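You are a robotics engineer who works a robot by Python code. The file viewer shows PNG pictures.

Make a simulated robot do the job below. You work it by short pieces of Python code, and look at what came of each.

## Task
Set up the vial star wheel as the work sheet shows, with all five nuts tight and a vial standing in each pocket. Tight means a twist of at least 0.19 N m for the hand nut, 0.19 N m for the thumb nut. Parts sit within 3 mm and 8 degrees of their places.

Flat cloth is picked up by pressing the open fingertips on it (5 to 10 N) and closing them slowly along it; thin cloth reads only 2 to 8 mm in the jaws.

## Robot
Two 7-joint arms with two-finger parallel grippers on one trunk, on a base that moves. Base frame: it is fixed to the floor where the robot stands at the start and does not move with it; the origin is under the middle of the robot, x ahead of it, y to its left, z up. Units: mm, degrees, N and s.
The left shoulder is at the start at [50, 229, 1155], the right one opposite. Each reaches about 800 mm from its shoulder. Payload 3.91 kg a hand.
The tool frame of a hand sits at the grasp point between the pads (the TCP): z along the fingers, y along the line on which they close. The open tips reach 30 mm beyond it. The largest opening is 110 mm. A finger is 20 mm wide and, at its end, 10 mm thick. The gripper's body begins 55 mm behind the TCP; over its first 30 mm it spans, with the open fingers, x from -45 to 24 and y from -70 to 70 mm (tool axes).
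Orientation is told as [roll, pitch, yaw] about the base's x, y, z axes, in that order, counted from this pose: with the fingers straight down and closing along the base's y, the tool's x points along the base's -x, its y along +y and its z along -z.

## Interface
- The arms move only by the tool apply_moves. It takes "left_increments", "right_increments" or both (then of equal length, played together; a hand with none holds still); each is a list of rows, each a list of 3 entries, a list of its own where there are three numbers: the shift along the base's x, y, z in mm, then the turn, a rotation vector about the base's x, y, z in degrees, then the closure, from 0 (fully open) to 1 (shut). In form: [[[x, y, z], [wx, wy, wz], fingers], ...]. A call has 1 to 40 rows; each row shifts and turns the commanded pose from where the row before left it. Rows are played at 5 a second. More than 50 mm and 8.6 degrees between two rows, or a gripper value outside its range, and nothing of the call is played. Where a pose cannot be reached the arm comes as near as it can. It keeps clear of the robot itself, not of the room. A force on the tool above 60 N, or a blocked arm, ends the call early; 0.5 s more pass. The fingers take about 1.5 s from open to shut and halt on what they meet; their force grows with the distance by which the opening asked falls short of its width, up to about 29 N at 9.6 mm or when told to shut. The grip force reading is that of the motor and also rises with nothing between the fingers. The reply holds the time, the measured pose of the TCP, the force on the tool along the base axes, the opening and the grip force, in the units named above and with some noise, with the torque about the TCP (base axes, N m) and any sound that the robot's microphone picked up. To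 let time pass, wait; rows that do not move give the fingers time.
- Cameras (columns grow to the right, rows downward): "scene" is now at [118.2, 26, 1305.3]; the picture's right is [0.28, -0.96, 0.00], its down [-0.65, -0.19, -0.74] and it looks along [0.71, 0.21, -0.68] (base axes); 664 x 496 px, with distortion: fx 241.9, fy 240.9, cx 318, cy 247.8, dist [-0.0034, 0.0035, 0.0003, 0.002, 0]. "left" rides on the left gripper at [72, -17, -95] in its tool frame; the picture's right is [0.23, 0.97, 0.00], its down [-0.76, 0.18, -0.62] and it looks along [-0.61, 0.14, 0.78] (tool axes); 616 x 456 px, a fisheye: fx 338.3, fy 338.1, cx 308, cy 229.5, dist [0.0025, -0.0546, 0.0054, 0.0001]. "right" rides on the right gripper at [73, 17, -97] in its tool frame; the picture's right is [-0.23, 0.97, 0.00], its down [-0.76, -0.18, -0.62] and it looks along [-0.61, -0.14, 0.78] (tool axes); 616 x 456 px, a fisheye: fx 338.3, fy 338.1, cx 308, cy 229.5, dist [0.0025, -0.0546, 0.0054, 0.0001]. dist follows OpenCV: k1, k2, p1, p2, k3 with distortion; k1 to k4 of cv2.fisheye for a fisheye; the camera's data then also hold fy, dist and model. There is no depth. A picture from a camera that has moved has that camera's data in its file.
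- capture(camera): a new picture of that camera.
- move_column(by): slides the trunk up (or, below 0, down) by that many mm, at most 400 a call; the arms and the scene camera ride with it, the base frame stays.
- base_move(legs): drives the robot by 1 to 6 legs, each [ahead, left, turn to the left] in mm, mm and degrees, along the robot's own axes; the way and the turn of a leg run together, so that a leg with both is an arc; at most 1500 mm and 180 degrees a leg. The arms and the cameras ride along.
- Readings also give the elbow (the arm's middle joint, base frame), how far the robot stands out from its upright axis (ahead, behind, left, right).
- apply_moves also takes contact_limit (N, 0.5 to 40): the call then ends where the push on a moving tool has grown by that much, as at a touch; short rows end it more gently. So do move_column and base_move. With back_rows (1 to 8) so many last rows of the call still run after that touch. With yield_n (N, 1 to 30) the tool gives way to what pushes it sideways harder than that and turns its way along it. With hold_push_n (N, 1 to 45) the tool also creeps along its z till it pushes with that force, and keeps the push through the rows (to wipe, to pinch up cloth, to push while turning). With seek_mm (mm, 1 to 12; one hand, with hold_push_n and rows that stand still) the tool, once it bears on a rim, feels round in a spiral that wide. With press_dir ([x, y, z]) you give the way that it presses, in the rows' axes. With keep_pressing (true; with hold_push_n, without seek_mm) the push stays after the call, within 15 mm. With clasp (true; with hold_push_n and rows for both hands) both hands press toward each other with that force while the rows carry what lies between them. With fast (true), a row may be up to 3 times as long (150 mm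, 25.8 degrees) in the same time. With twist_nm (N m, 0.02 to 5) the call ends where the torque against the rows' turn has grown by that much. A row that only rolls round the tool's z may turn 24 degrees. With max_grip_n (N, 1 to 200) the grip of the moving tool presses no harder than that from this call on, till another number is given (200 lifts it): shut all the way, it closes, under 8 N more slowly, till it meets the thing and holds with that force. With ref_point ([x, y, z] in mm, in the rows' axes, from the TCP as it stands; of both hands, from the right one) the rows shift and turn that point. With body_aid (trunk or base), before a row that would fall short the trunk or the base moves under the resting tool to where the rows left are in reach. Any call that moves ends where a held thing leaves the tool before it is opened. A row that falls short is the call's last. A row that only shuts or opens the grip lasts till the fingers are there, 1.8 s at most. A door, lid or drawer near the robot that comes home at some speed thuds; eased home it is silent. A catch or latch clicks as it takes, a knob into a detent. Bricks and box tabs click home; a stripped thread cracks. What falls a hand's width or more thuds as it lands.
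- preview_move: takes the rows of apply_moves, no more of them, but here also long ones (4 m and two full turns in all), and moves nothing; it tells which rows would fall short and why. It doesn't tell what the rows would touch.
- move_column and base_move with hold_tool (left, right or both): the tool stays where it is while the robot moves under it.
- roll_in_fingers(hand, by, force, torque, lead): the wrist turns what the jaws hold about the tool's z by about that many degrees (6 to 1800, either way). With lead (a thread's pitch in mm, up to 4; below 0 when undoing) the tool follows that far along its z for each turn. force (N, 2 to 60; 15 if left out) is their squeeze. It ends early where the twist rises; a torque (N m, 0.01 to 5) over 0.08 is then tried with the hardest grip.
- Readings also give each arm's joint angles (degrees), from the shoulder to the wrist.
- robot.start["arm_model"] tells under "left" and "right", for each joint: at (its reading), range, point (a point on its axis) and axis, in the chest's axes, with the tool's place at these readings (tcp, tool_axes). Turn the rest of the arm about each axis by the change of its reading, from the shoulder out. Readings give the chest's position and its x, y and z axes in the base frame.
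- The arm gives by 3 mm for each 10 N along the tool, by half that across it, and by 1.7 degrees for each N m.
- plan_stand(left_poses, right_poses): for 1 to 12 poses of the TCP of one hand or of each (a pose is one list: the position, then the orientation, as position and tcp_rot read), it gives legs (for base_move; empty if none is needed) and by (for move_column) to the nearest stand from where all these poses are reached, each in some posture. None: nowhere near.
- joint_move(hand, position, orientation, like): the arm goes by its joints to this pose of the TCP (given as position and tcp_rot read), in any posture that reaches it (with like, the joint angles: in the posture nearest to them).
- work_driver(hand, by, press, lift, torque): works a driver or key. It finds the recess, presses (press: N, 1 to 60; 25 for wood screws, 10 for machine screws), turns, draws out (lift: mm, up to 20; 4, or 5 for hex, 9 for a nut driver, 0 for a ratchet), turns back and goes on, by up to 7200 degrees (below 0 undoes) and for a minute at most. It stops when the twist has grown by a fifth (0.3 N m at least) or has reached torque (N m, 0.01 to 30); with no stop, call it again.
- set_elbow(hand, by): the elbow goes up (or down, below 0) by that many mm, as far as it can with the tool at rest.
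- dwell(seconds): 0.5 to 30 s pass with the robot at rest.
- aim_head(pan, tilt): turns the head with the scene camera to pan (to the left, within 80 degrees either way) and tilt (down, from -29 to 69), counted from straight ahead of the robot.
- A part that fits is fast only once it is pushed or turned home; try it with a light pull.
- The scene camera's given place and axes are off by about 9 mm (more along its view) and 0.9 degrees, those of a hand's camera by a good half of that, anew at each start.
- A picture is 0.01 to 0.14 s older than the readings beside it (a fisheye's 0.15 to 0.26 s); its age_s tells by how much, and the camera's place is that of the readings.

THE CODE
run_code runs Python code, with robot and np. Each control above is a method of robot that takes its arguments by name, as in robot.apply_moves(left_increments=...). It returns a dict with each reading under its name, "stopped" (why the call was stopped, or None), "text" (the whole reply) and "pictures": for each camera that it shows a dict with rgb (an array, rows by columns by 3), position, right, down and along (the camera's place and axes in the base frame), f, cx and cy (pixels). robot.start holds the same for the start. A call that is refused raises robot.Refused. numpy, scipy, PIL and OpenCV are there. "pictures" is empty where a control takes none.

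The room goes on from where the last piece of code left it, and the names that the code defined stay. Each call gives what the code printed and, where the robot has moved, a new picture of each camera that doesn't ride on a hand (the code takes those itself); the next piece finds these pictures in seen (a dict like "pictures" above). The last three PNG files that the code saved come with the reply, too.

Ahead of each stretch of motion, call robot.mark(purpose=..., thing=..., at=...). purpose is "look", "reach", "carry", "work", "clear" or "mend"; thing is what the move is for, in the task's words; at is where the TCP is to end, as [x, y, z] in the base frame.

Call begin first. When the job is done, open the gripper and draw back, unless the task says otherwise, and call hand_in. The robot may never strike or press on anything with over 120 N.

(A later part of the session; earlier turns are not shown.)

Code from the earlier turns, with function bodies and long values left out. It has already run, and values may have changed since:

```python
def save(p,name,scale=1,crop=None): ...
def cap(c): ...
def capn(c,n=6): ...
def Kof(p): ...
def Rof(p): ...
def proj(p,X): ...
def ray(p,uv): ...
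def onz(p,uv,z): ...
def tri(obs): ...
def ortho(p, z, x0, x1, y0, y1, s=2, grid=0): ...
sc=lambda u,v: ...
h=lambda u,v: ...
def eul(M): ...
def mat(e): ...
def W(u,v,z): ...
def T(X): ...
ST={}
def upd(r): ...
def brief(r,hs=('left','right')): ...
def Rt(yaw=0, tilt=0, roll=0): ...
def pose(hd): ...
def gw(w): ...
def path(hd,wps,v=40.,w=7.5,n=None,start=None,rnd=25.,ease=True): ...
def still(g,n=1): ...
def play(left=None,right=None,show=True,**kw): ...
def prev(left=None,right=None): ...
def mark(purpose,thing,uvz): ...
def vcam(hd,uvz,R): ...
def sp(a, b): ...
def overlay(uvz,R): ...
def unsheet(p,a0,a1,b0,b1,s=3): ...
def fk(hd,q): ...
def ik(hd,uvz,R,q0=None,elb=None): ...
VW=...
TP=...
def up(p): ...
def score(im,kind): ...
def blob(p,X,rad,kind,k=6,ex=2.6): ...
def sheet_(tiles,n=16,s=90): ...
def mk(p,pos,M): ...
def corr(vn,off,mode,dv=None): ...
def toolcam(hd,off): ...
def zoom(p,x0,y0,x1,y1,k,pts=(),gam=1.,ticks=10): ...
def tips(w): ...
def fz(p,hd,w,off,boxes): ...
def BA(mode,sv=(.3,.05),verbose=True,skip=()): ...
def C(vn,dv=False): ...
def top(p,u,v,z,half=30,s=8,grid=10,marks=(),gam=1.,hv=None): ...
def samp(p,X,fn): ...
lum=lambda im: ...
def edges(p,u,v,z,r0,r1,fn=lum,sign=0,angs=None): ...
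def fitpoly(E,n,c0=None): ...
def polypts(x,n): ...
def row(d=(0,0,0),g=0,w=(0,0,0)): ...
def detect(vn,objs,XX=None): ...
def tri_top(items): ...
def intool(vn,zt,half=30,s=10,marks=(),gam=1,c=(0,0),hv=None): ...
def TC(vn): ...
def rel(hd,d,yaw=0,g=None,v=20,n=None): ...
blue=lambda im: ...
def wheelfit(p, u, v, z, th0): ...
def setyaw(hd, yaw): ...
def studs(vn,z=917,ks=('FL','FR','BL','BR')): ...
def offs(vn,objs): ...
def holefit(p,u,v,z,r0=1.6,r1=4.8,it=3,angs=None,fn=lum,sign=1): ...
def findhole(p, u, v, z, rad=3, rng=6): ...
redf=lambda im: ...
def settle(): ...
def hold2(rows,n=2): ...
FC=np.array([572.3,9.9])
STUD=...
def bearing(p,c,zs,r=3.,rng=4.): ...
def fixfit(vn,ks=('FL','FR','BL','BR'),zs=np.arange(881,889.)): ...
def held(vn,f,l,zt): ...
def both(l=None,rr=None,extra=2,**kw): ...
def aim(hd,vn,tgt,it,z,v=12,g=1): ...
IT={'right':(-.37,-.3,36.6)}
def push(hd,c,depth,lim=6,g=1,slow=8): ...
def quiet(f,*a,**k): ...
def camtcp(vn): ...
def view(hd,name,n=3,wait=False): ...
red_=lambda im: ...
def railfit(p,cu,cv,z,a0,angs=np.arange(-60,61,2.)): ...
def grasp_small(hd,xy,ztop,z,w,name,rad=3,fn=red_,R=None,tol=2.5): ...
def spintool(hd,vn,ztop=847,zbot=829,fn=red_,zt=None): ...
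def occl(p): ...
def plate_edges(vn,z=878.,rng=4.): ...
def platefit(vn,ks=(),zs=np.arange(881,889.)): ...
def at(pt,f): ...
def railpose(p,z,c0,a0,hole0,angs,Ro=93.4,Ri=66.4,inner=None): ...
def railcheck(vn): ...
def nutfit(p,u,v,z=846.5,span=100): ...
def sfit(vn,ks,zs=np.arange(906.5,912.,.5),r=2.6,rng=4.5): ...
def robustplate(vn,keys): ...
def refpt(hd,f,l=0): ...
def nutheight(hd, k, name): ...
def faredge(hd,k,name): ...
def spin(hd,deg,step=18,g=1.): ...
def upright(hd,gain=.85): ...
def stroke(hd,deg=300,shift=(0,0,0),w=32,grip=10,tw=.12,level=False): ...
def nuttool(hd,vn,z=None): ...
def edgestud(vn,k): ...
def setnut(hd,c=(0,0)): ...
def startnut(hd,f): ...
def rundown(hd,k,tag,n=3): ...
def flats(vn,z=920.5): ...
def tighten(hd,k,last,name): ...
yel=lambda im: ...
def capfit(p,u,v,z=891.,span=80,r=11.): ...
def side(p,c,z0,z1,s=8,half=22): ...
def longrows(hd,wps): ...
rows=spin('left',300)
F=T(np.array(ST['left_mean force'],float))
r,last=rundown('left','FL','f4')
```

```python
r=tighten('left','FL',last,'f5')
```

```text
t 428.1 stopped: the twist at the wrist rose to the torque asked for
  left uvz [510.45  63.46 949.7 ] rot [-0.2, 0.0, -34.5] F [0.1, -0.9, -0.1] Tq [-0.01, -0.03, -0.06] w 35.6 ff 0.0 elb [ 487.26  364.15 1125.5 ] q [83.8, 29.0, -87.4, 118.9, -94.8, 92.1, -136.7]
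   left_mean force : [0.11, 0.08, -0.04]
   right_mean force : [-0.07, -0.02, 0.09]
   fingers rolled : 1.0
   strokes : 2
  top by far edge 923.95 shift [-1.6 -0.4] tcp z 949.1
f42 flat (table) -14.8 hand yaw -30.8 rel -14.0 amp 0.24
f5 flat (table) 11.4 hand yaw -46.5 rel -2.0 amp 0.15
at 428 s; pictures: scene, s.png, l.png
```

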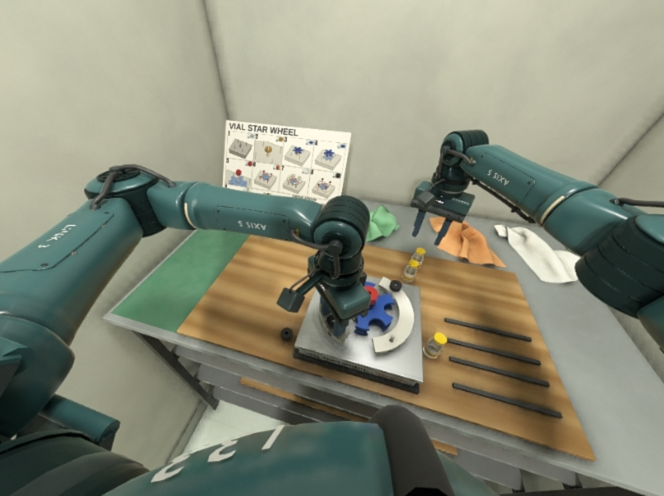

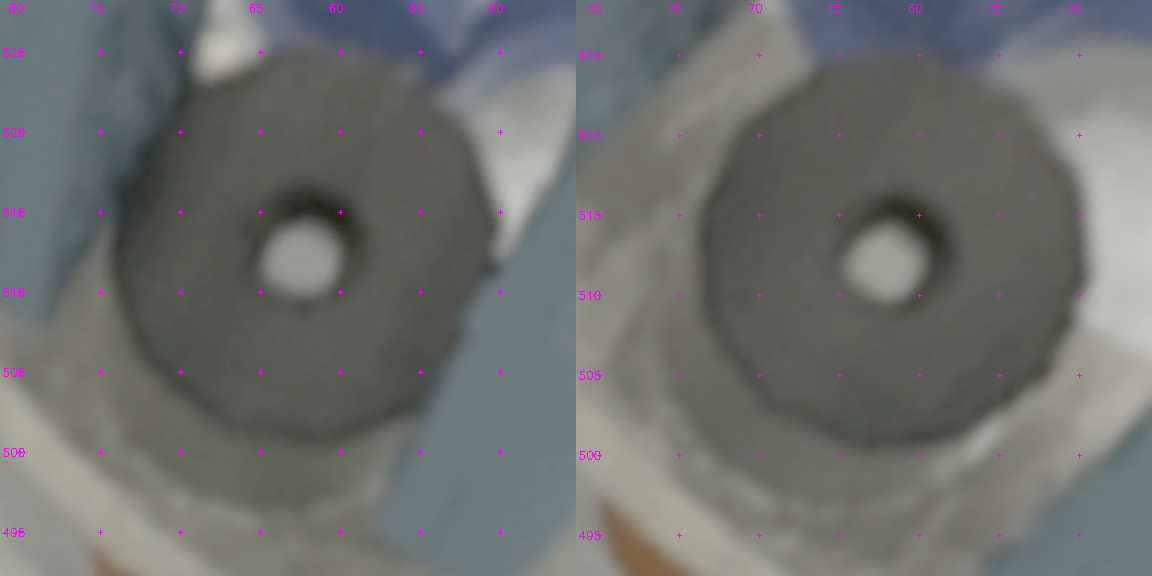

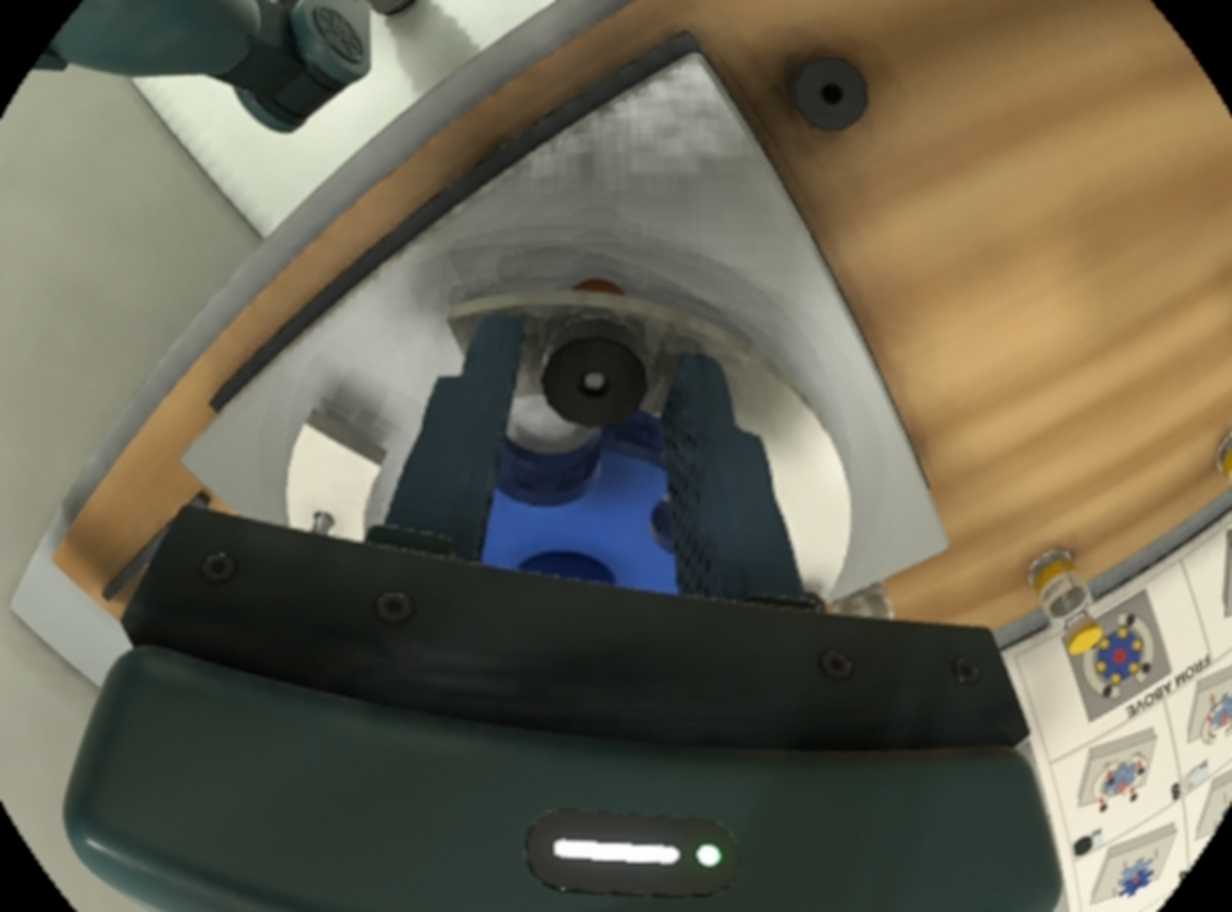

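```python
print(list(VW.keys())[-40:])
ks=[k for k in VW if VW[k][0]!='scene' and abs(VW[k][1].get('width',0)-35.3)<1.2 and 940<TP[k][0][2]<955]
print([(k,T(TP[k][0]).round(1)) for k in ks])
save(np.hstack([intool(k,27.5,18,12,gam=.45) for k in ks[-3:]]),'s.png')
x,fl=nutfit(C('f5'),500,154.7,845,100);x,fl=nutfit(C('f2'),500,154.7,845,100);x,fl=nutfit(C('f3'),500,154.7,845,100)
print(capfit(C('q0'),791,-104,889),capfit(C('q0'),742,-88,889))
```

```text
['R24', 'R25', 'R26', 'L43', 'R27', 'L44', 'R28', 'R29', 'L45', 'L46', 'L47', 'L48', 'L49', 'L50', 'L510', 'L511', 'L520', 'L53', 'L54', 'R30', 'L55', 'R31', 'L56', 'R32', 'R33', 'R34', 'R350', 'R351', 'R352', 'R36', 's0', 'f0', 'q0', 'f1', 'f2', 'f3', 'f40', 'f41', 'f42', 'f5']
[('L53', array([629.8,  64.3, 946.9])), ('R36', array([630.1, -43. , 946.4])), ('f5', array([510.4,  63.5, 949.1]))]
  nut [500.79 154.93   2.96] 0.06 flat 5.4 amp 0.11
  nut [501.52 153.8    3.24] 0.09 flat 5.2 amp 0.11
  nut [499.01 154.85   3.25] 0.05 flat 6.4 amp 0.11
(array([ 791.65, -104.21,   12.7 ]), np.float64(0.33)) (array([741.1 , -87.86,  11.85]), np.float64(0.08))
at 428 s; pictures: s.png
```

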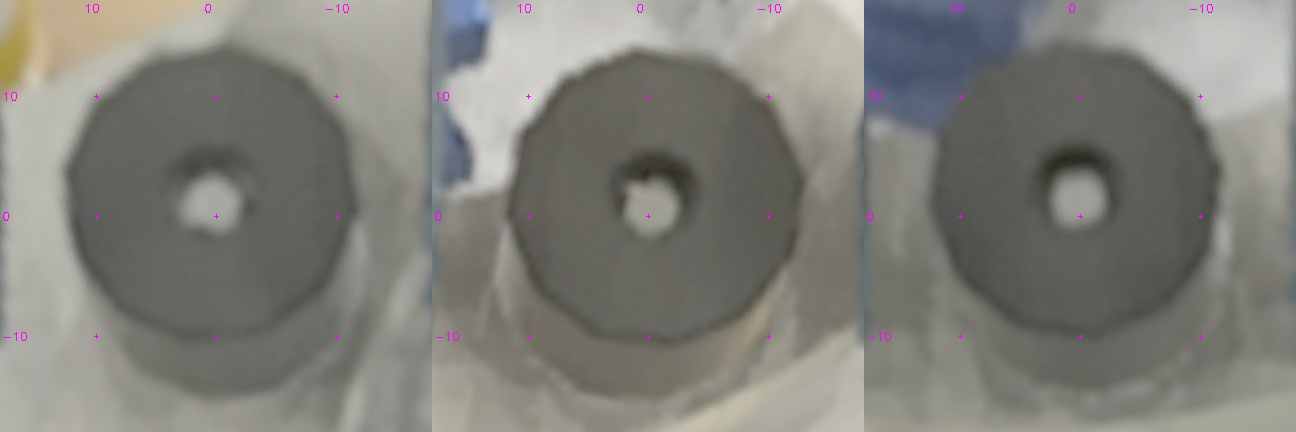

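```python
P=T(pose('left')[0]);mark('reach','thumb nut',(500.2,154.7,870))
l=path('left',[((P[0],P[1],970),Rt(-40),gw(36)),((503,135,968),Rt(50),gw(40)),((500.2,154.7,938),Rt(88),None),((500.2,154.7,906),Rt(95),None)],v=28,w=8.2,rnd=12)
print(len(l));prev(l)
both(l,None);view('left','g0');x,fl=nutfit(C('g0'),500.2,154.7,845,100)
save(VW['g0'][1],'l.png',1.5);save(top(C('g0'),*x[:2],845,25,10,5,marks=[(*x[:2],12)],gam=.5),'s.png')
```

```text
20
every row is in reach
t 432.5 stopped: None
  left uvz [500.2 155.7 905.7] rot [0.0, -0.2, 106.8] F [0.2, -0.1, 0.7] Tq [0.01, -0.01, -0.02] w 39.2 ff 0.0 elb [ 429.27  444.87 1104.9 ] q [76.2, 47.5, -88.2, 127.3, -102.5, 89.0, -5.2]
   left_mean force : [0.37, -0.28, -0.77]
   right_mean force : [0.11, 0.37, -0.19]
   left joints allow a turn about the tool's z of : [170.0, -180.0]
  nut [498.75 157.89   3.09] 0.06 flat 4.7 amp 0.13
at 433 s; pictures: scene, l.png, s.png
```

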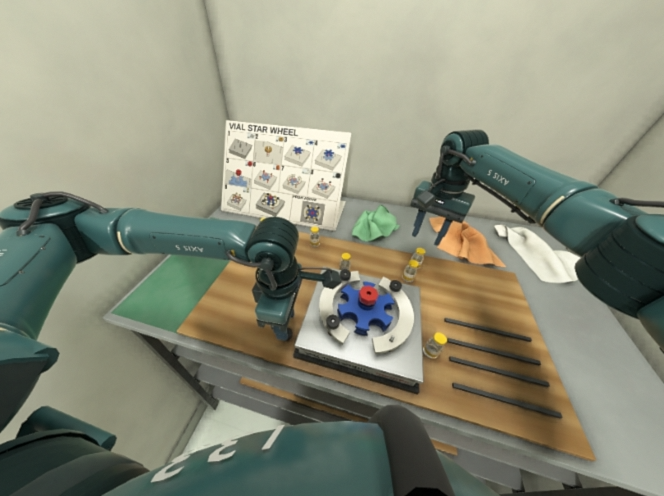

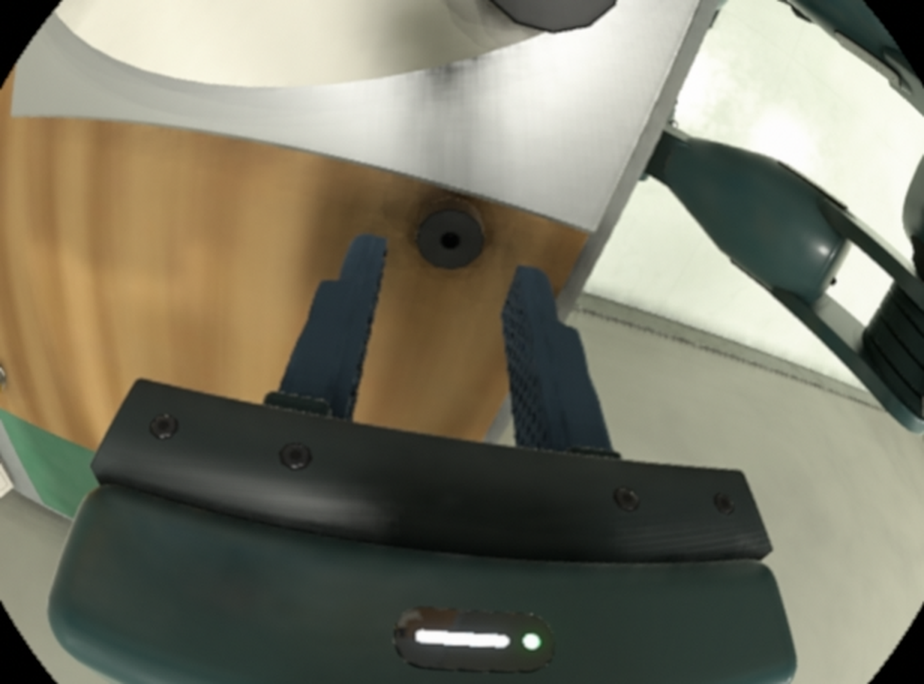

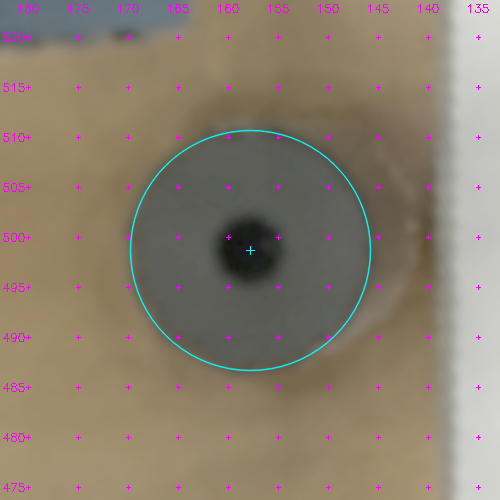

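```python
mark('reach','thumb nut',(498.8,157.1,871))
l=path('left',[((498.8,157.1,888),Rt(94.7),gw(37)),((498.8,157.1,871),None,gw(36))],v=14,rnd=4)
both(l,None);view('left','g1');x,fl=nutfit(C('g1'),499,157,845,100);print(T(TP['g1'][0]))
save(VW['g1'][1],'l.png',1.5)
```

```text
t 433.8 stopped: None
  left uvz [499.82 156.3  869.3 ] rot [0.2, -0.1, 106.7] F [-0.5, 0.8, -0.2] Tq [-0.05, 0.0, -0.02] w 36.5 ff 0.0 elb [ 422.33  444.91 1089.9 ] q [72.1, 47.4, -91.0, 125.6, -108.0, 85.7, -6.0]
   left_mean force : [-0.04, -0.12, -0.26]
   right_mean force : [-0.06, 0.35, 0.2]
   left joints allow a turn about the tool's z of : [170.0, -180.0]
  nut [499.33 156.66   3.1 ] 0.05 flat 5.0 amp 0.13
[499.82 156.3  869.4 ]
at 434 s; pictures: scene, l.png
```

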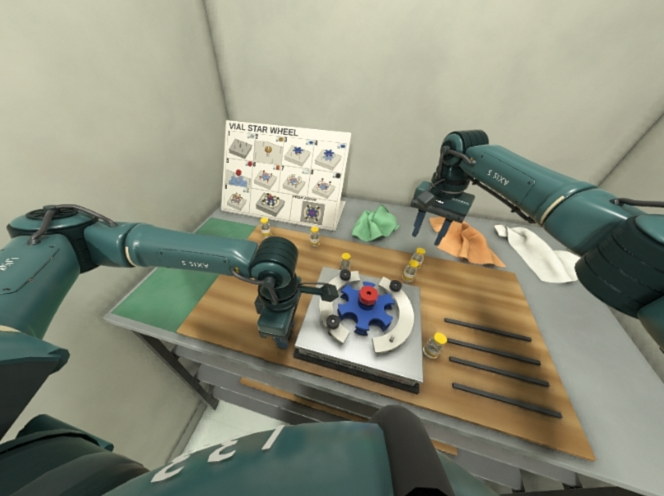

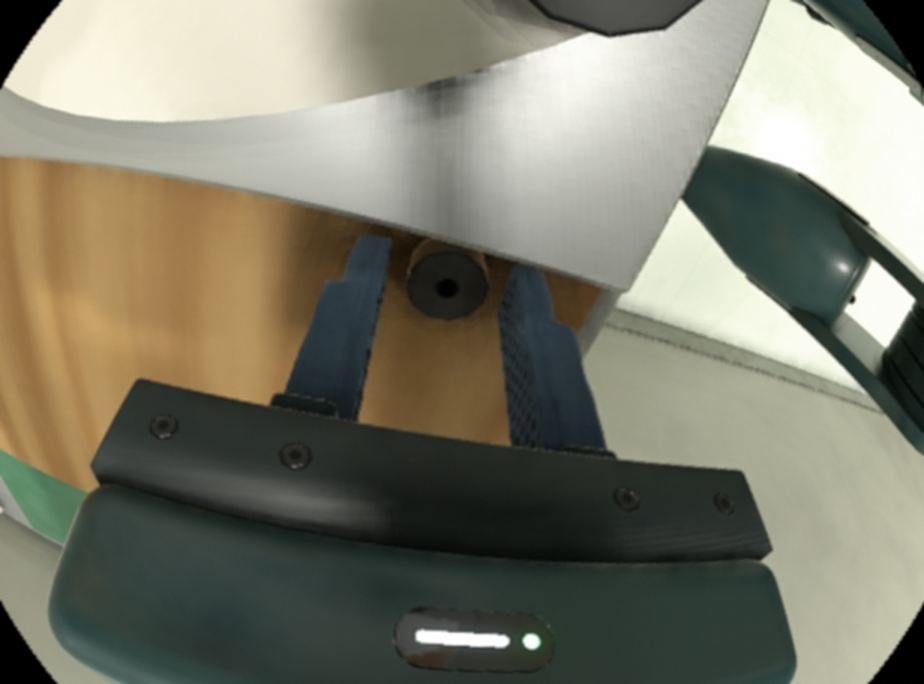

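```python
play(left=still(1.));view('left','g2',wait=False);IT['left']=nuttool('left','g2');print(IT['left'])
if 21<ST['left_width']<24.5:
    P=T(pose('left')[0]);mark('carry','thumb nut',(511.5,-44.2,990))
    l=path('left',[((P[0],P[1],935),Rt(100),1),((503,125,982),Rt(135),1),((511.5,-44.2,990),Rt(240),1)],v=32,w=7.8,rnd=20)
    print(len(l));prev(l);both(l,None)
    view('left','g3');st=edgestud('g3','FR');print(st,held('g3',*IT['left']))
    for k,(t,s) in plate_edges('g3').items(): print(k,np.round(np.median(s),2),np.round(s[::3],1),t[::3])
    save(VW['g3'][1],'l.png',1.5)
    c=np.where(np.isnan(st),STUD['FR'],st)
    save(np.hstack([top(C('g3'),*c,z,20,12,5,marks=[(*c,3)],gam=.9) for z in(904.4,918)]),'s.png')
```

```text
t 434.6 stopped: None
  left uvz [499.76 156.51 869.3 ] rot [0.1, 0.2, 106.9] F [-0.1, -1.0, 0.2] Tq [0.01, 0.01, 0.02] w 22.9 ff 28.9 elb [ 424.65  445.24 1087.2 ] q [72.0, 47.6, -90.9, 125.7, -108.1, 85.5, -6.1]
   left_mean force : [0.02, -0.32, 0.14]
   right_mean force : [0.03, 0.31, 0.05]
   left joints allow a turn about the tool's z of : [170.0, -180.0]
  nut in tool [0.8  0.49 3.28] 0.07 24.95851941459989
(np.float64(0.7976597959187063), np.float64(0.4871955482617994), np.float64(40.95851941459989))
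22
every row is in reach
t 439.5 stopped: None
  left uvz [510.44 -42.86 988.8 ] rot [-0.3, -0.3, -108.2] F [0.5, 0.0, 0.2] Tq [-0.02, 0.03, -0.01] w 22.9 ff 29.4 elb [ 521.15  258.09 1134.  ] q [85.7, 7.8, -81.6, 103.5, -92.0, 98.5, 155.3]
   left_mean force : [0.29, 0.3, 0.05]
   right_mean force : [0.01, 0.2, -0.63]
   left joints allow a turn about the tool's z of : [320.0, -20.0]
  edge shift [-2.42  1.55] {'front': 22, 'back': 20, 'right': 25}
[510.4  -42.61] [510.19 -43.88 948.84]
front 2.42 [2.4 2.5 2.1 2.2 2.2 2.3 2.5 2.5] [-55. -40. -25. -10.   5.  20.  35.  50.]
back -3.33 [-3.5 -3.4 -3.4 -3.3 -2.6 -3.1 -3.4] [-95. -80. -65. -50. -35. -20.  -5.]
right -1.55 [-0.6 -1.2 -0.9 -1.3 -1.8 -1.9 -2.3 -1.8 -2.3] [-40. -10.   5.  20.  35.  50.  65.  80.  95.]
at 440 s; pictures: scene, l.png, s.png
```

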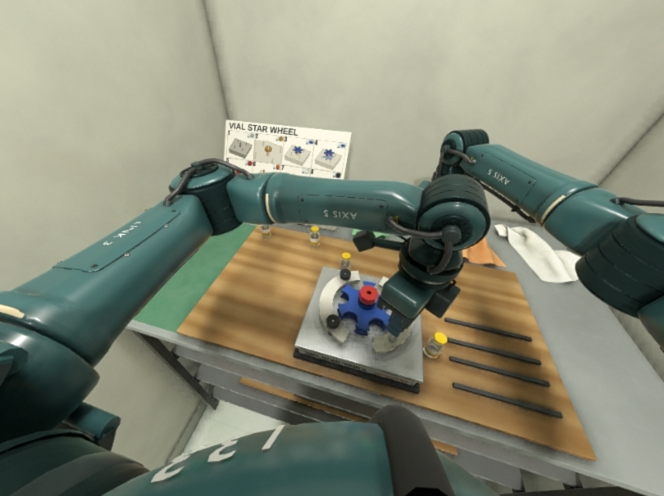

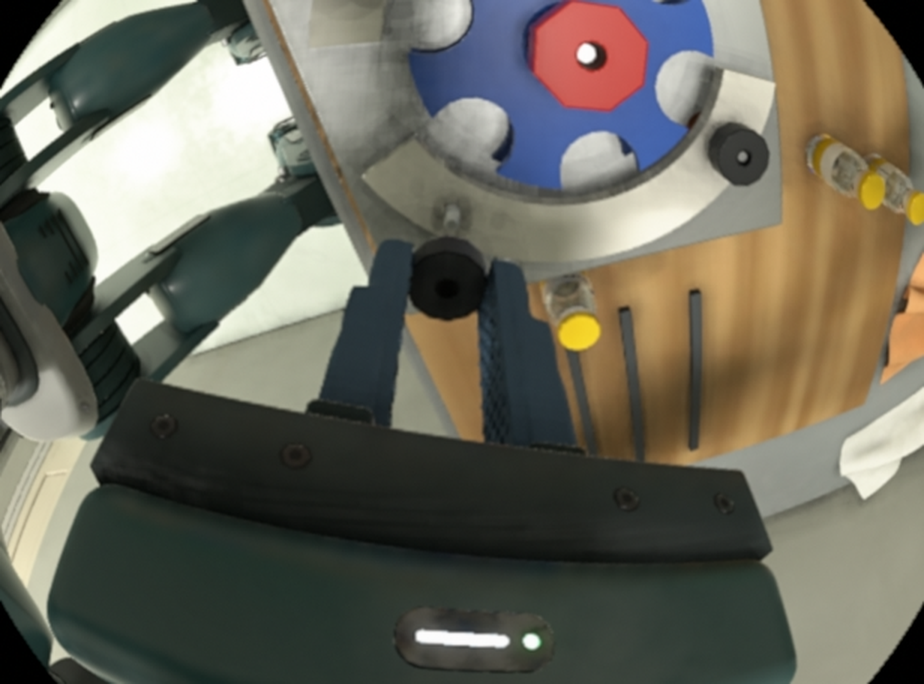

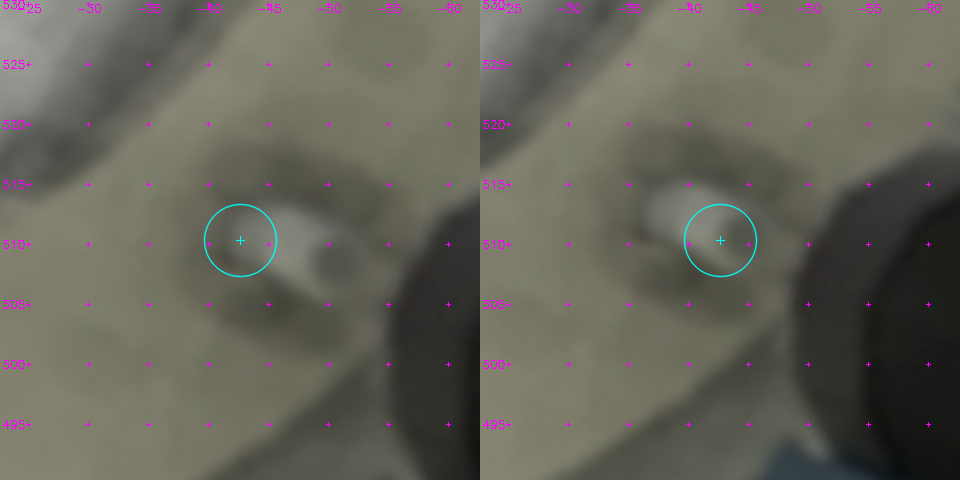

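```python
P=T(pose('left')[0]);mark('carry','thumb nut',(P[0]+1.1,P[1]+.2,950))
l=path('left',[((P[0]+1.1,P[1]+.2,975),Rt(240),1),((P[0]+1.1,P[1]+.2,962.3),None,1)],v=12,rnd=3)
both(l,None);view('left','g4');print(edgestud('g4','FR'),held('g4',*IT['left']),T(TP['g4'][0]))
for k,(t,s) in plate_edges('g4').items(): print(k,np.round(np.median(s),2),np.round(s[::3],1),t[::3])
save(VW['g4'][1],'l.png',1.5)
```

```text
t 440.8 stopped: None
  left uvz [509.75 -43.23 964.1 ] rot [0.1, 0.2, -108.2] F [-0.8, -0.3, -0.5] Tq [0.0, -0.01, 0.01] w 22.9 ff 29.0 elb [ 517.95  254.58 1125.7 ] q [83.5, 8.1, -84.2, 103.9, -95.3, 96.3, 155.1]
   left_mean force : [0.09, 0.28, -0.28]
   right_mean force : [0.09, -0.32, -0.17]
   left joints allow a turn about the tool's z of : [320.0, -20.0]
  edge shift [ nan 0.05] {'right': 31}
[   nan -44.11] [509.91 -44.1  923.18] [509.75 -43.23 964.14]
right -0.05 [ 0.9  0.8  0.8  1.  -1.4 -2.6 -0.1 -0.3 -0.3  0.5 -0.4] [-95. -80. -40. -10.   5.  20.  35.  50.  65.  80.  95.]
at 441 s; pictures: scene, l.png
```

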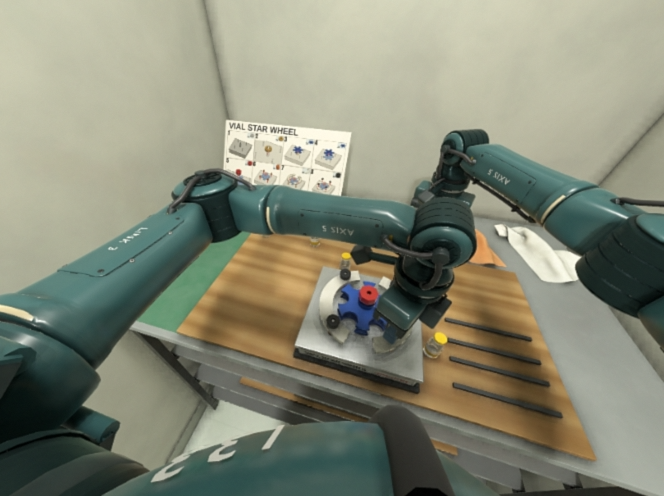

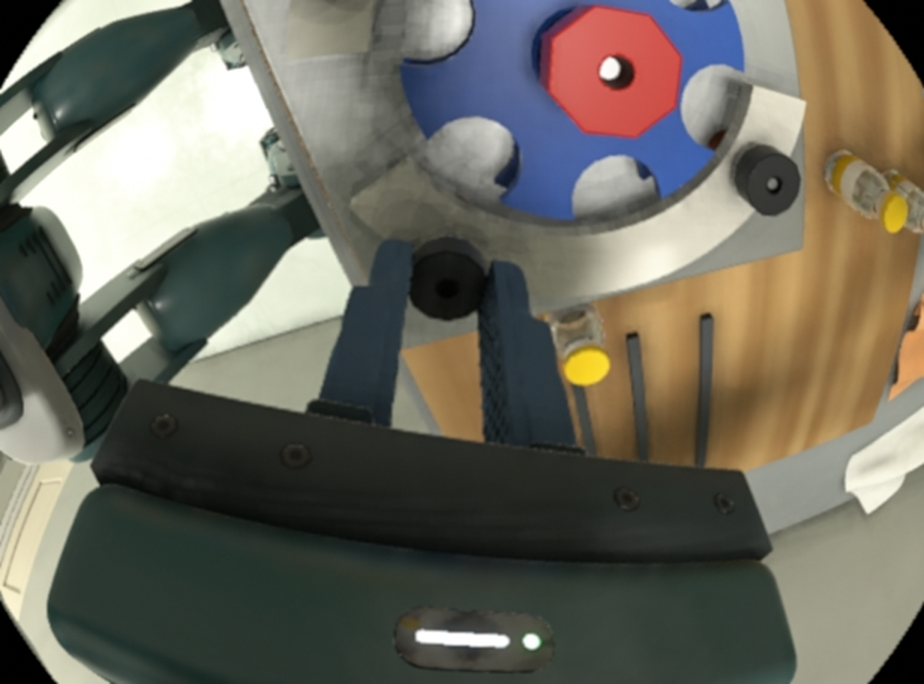

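```python
zb=setnut('left',(0,0))
```

```text
t 442.5 stopped: stopped in row 6 (left hand): the force on the tool changed by as much as was asked; the commanded pose now lies on the row's line, as far along as the tool got
  left uvz [510.5  -44.51 960.3 ] rot [0.1, 0.2, -108.2] F [-0.3, 0.0, 1.2] Tq [0.03, 0.0, 0.01] w 22.9 ff 28.5 elb [ 520.24  252.86 1120.9 ] q [83.1, 8.1, -84.7, 103.8, -95.8, 95.9, 154.9]
   left joints allow a turn about the tool's z of : [320.0, -20.0]
   stopped in row 6 (left hand) : the force on the tool changed by as much as was asked; the commanded pose now lies on the row's line, as far along as the tool got
  nut bottom 919.3414805854001
t 446.3 stopped: stopped in row 3 (left hand): it sank and bears again, or is held from two sides; the commanded pose is now the measured one
  left uvz [512.3 -45.2 950.4] rot [-0.3, -0.1, -107.6] F [-0.6, -0.8, 0.2] Tq [0.05, 0.02, 0.04] w 22.4 ff 28.3 elb [ 519.42  256.21 1115.2 ] q [82.1, 8.1, -85.4, 103.3, -96.5, 95.1, 155.2]
   left_mean force : [-0.73, -0.09, 2.97]
   right_mean force : [-0.06, 0.0, -0.15]
   left joints allow a turn about the tool's z of : [320.0, -20.0]
   the left tool went since the first touch : [0.2, -1.0, -9.9]
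   stopped in row 3 (left hand) : it sank and bears again, or is held from two sides; the commanded pose is now the measured one
  nut bottom 909.4414805854001
at 446 s; pictures: scene
```

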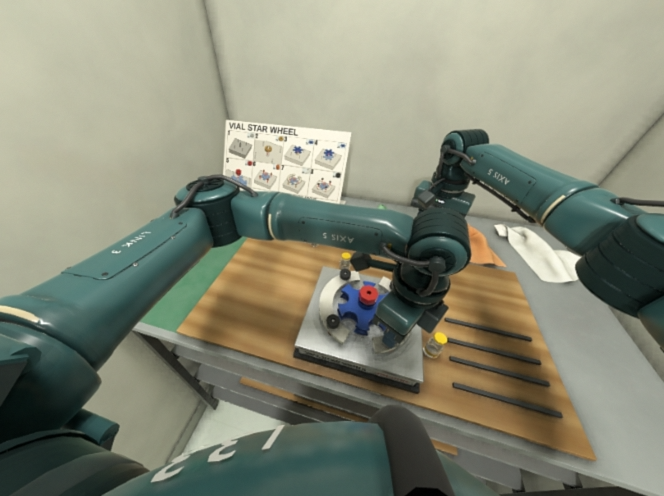

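```python
mark('work','thumb nut',(512,-45,948))
r=play(left=hold2(spin('left',300)),hold_push_n=2.5,twist_nm=.18)
view('left','g5');faredge('left','FR','g5');save(VW['g5'][1],'l.png',1.5);save(intool('g5',25,16,10,gam=.45),'t.png')
```

```text
t 450.5 stopped: None
  left uvz [512.33 -45.51 948.  ] rot [-0.4, -0.2, -48.1] F [-1.2, 0.5, 3.9] Tq [-0.05, 0.04, 0.01] w 22.4 ff 28.9 elb [ 519.09  256.58 1146.3 ] q [88.2, 8.5, -91.5, 103.5, -92.0, 88.3, -144.9]
   left_mean force : [-0.15, 0.57, 2.42]
   right_mean force : [0.24, 0.16, -0.22]
   left joints allow a turn about the tool's z of : [20.0, -320.0]
  top by far edge 925.3 shift [-1.12 -1.55] tcp z 948.5
at 451 s; pictures: scene, l.png, t.png
```

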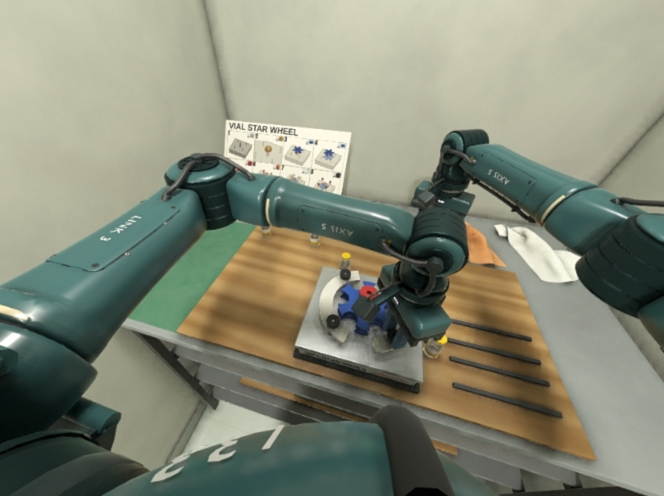

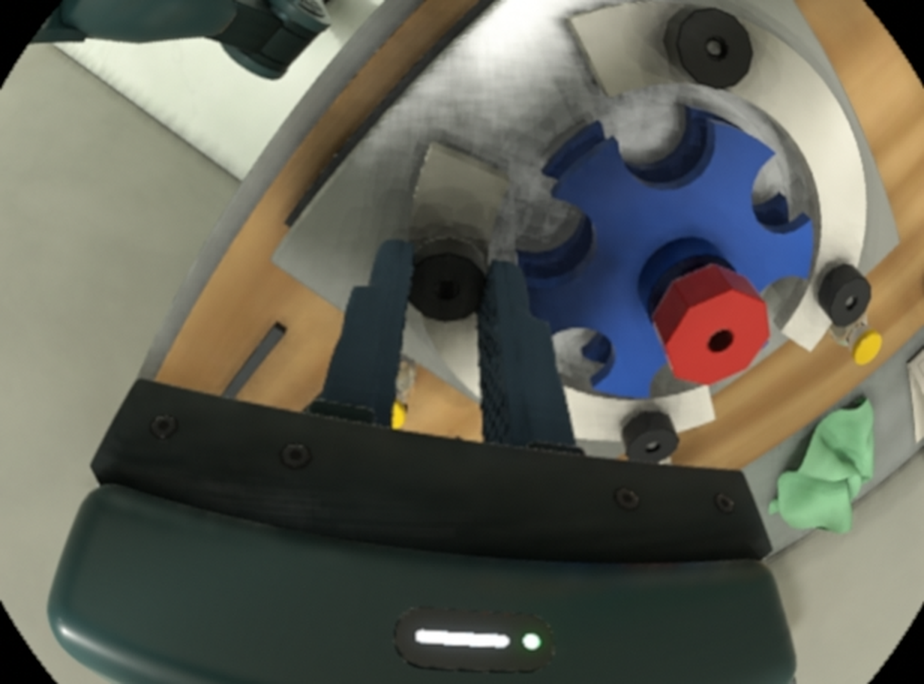

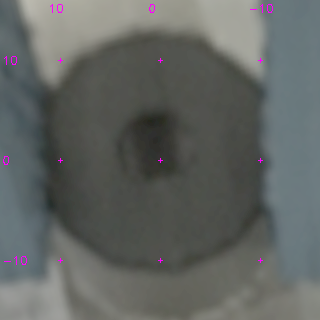

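```python
r=stroke('left',shift=(0,0,.4),level=True);view('left','g6',wait=bool(r['stopped']));faredge('left','FR','g6')
if not r['stopped']: r,last=rundown('left','FR','g7')
```

```text
t 460.7 stopped: None
  left uvz [511.81 -44.59 945.7 ] rot [0.2, 0.0, -48.0] F [-0.5, -0.3, 0.6] Tq [-0.03, -0.04, 0.01] w 24.1 ff 8.5 elb [ 519.49  257.01 1147.5 ] q [88.2, 8.2, -91.8, 103.5, -92.3, 88.6, -144.5]
   left_mean force : [-0.56, 0.22, 0.23]
   right_mean force : [-0.08, -0.17, 0.29]
   left joints allow a turn about the tool's z of : [20.0, -320.0]
  top by far edge 924.18 shift [-1.2  -0.47] tcp z 946.2
t 470.9 stopped: None
  left uvz [510.54 -42.88 946.6 ] rot [-0.1, 0.3, -48.2] F [-1.8, 2.9, -0.3] Tq [0.06, 0.07, 0.05] w 22.9 ff 8.2 elb [ 520.91  254.56 1144.9 ] q [88.1, 8.3, -91.7, 103.4, -92.0, 88.7, -144.8]
   left_mean force : [-1.52, 3.77, -0.26]
   right_mean force : [0.36, -0.54, -0.06]
   left joints allow a turn about the tool's z of : [20.0, -320.0]
  top by far edge 923.5 shift [-1.85 -0.6 ] tcp z 947.1
t 480.6 stopped: None
  left uvz [511.71 -45.08 946.8 ] rot [0.0, 0.1, -47.9] F [0.1, 0.1, 0.0] Tq [-0.03, -0.03, -0.01] w 24.2 ff 8.3 elb [ 516.45  255.2  1147.3 ] q [88.1, 8.2, -91.7, 103.4, -92.2, 88.6, -144.6]
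   left_mean force : [-0.47, 0.16, 0.4]
   right_mean force : [0.08, 0.35, 0.42]
   left joints allow a turn about the tool's z of : [20.0, -320.0]
  top by far edge 922.76 shift [-1.5 -0.7] tcp z 946.1
t 489.6 stopped: stopped in row 18 (left hand): the torque grew by the amount asked; the commanded pose is now the measured one
  left uvz [511.14 -43.93 946.4 ] rot [-0.1, 0.2, -22.5] F [-0.4, 0.2, 1.0] Tq [0.02, 0.03, -0.12] w 23.0 ff 8.3 elb [ 521.87  256.2  1141.7 ] q [87.8, 8.3, -91.3, 103.4, -92.3, 89.0, -119.1]
   left joints allow a turn about the tool's z of : [50.0, -290.0]
   stopped in row 18 (left hand) : the torque grew by the amount asked; the commanded pose is now the measured one
  top by far edge 921.65 shift [-0.35  0.13] tcp z 947.2
at 490 s; pictures: scene, s.png
```

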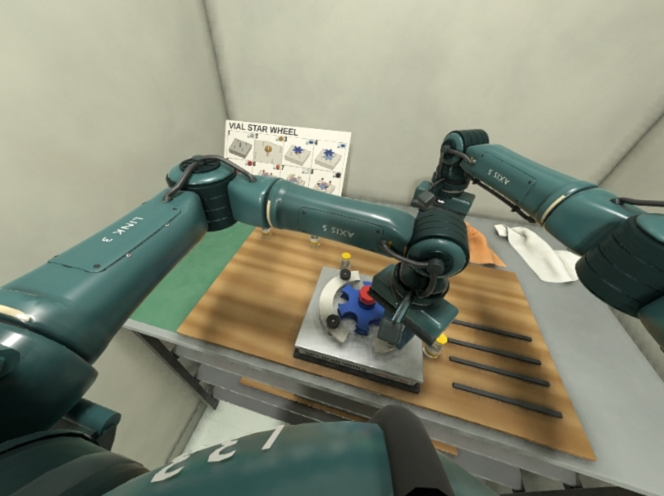

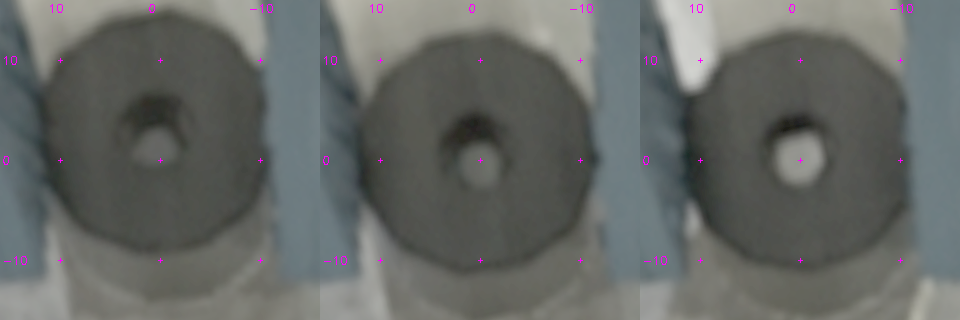

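```python
r=tighten('left','FR',last,'g8')
```

```text
t 505.8 stopped: the twist at the wrist rose to the torque asked for
  left uvz [511.33 -43.97 946.3 ] rot [-0.1, 0.2, -38.2] F [0.1, 0.5, 0.6] Tq [-0.01, 0.02, 0.0] w 35.3 ff 0.1 elb [ 517.87  256.13 1144.9 ] q [87.9, 8.3, -91.5, 103.4, -92.3, 88.9, -134.9]
   left_mean force : [0.2, 0.12, 0.03]
   right_mean force : [-0.06, 0.03, 0.12]
   fingers rolled : 1.0
   strokes : 2
  top by far edge 922.7 shift [-1.75 -0.6 ] tcp z 947.1
g72 flat (table) 14.0 hand yaw -34.2 rel -11.7 amp 0.12
g8 flat (table) 2.3 hand yaw -50.2 rel -7.5 amp 0.11
at 506 s; pictures: scene, s.png, l.png
```

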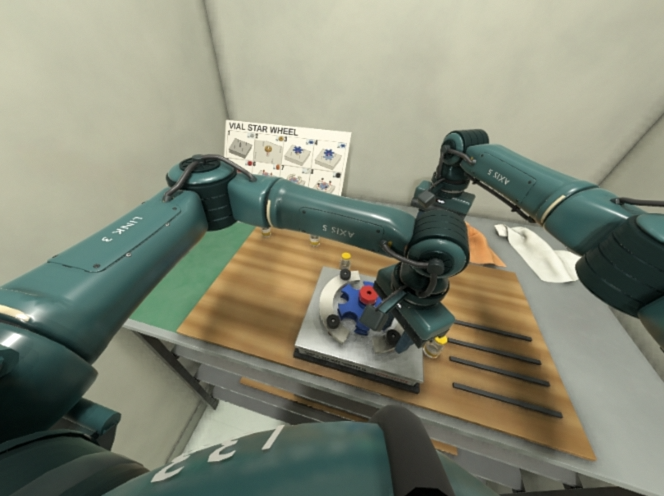

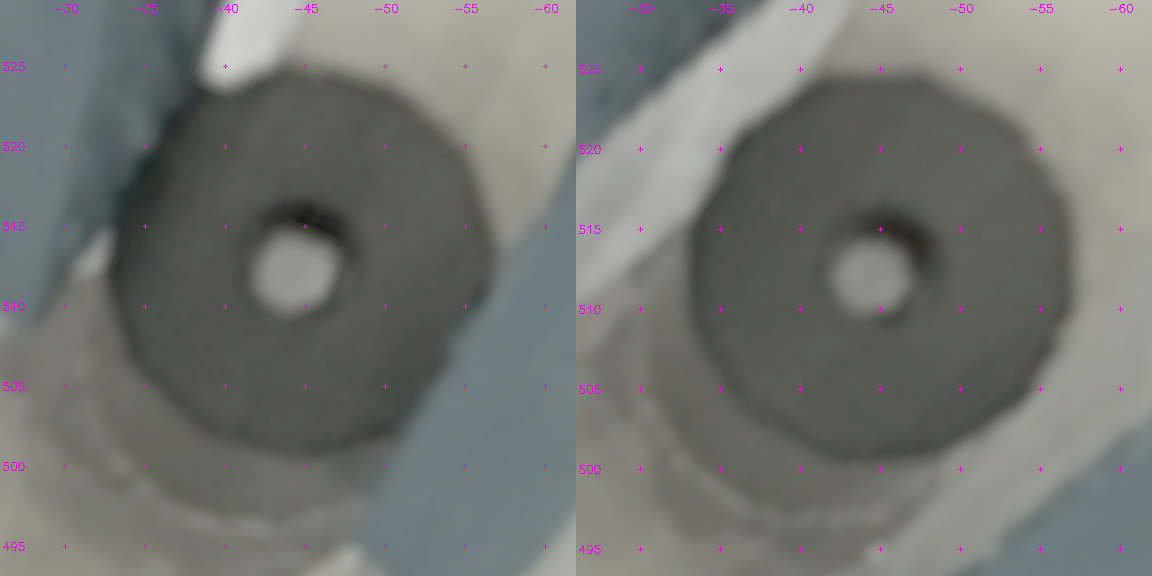

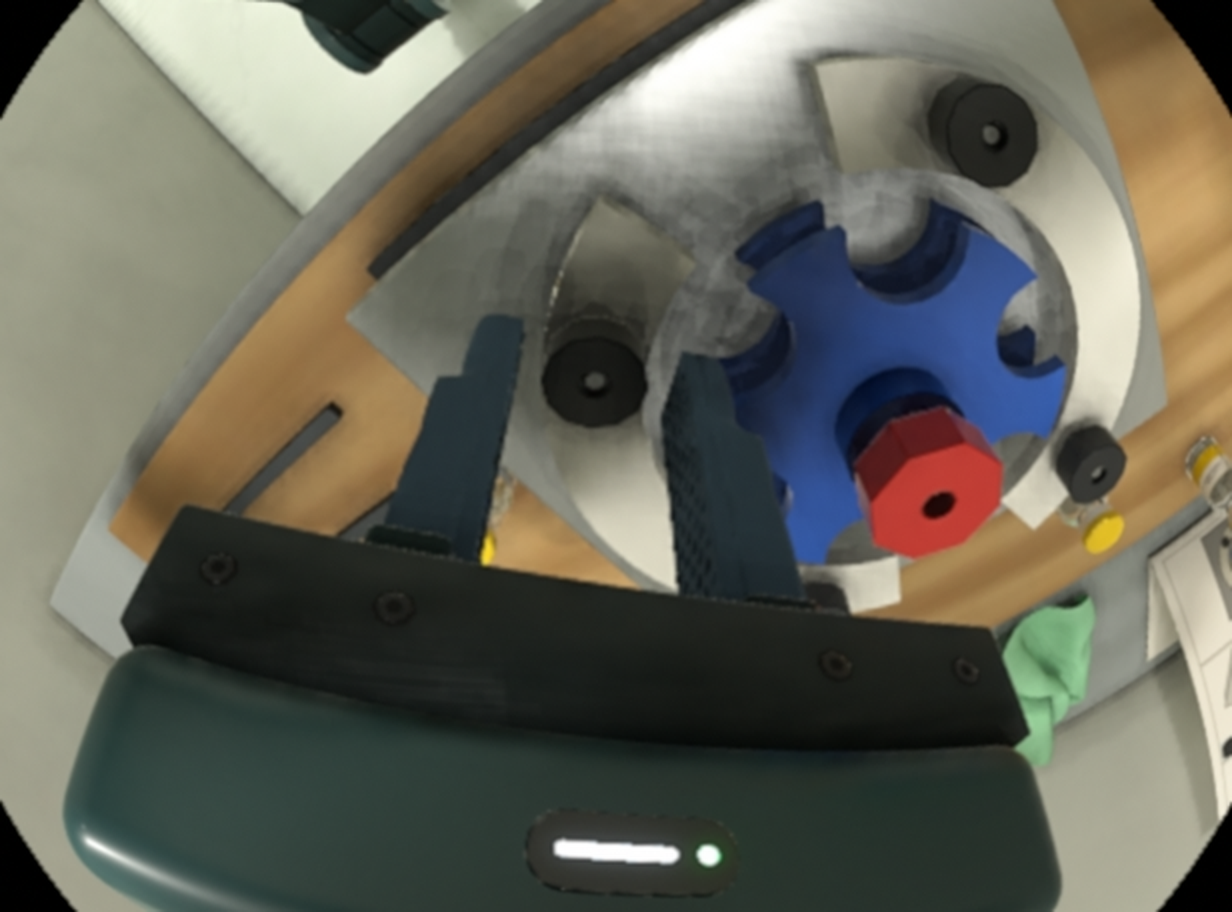

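```python
view('right','q1',n=5)
p=C('q1');print(T(p['position']),T(TP['q1'][0]))
print(capfit(p,791,-104,889,r=11.7),capfit(p,742,-88,889,r=11.7,span=170))
a=top(p,741,-88,889,25,10,5);b=top(p,741,-88,868,25,10,5);c=top(p,741,-88,829,25,10,5)
save(np.hstack([a,b,c]),'s.png')
save(np.hstack([side(p,(791.5,-104),820,900),side(C('g3'),(552,-134.5),820,900),side(C('f1'),(714.5,74.5),820,900)]),'t.png')
save(top(C('g3'),560,-15,911.5,60,8,10,marks=[(*(FC+[-2.4,0]+50*np.array([np.cos(np.radians(a)),np.sin(np.radians(a))])),15) for a in(210.35,270.35,330.35)]),'l.png')
```

```text
[ 725.12  -60.2  1063.67] [ 787.86 -104.18  964.88]
(array([ 793.08, -105.53,   12.14]), np.float64(0.39)) (array([741.38, -88.64,  11.47]), np.float64(0.18))
at 506 s; pictures: s.png, t.png, l.png
```

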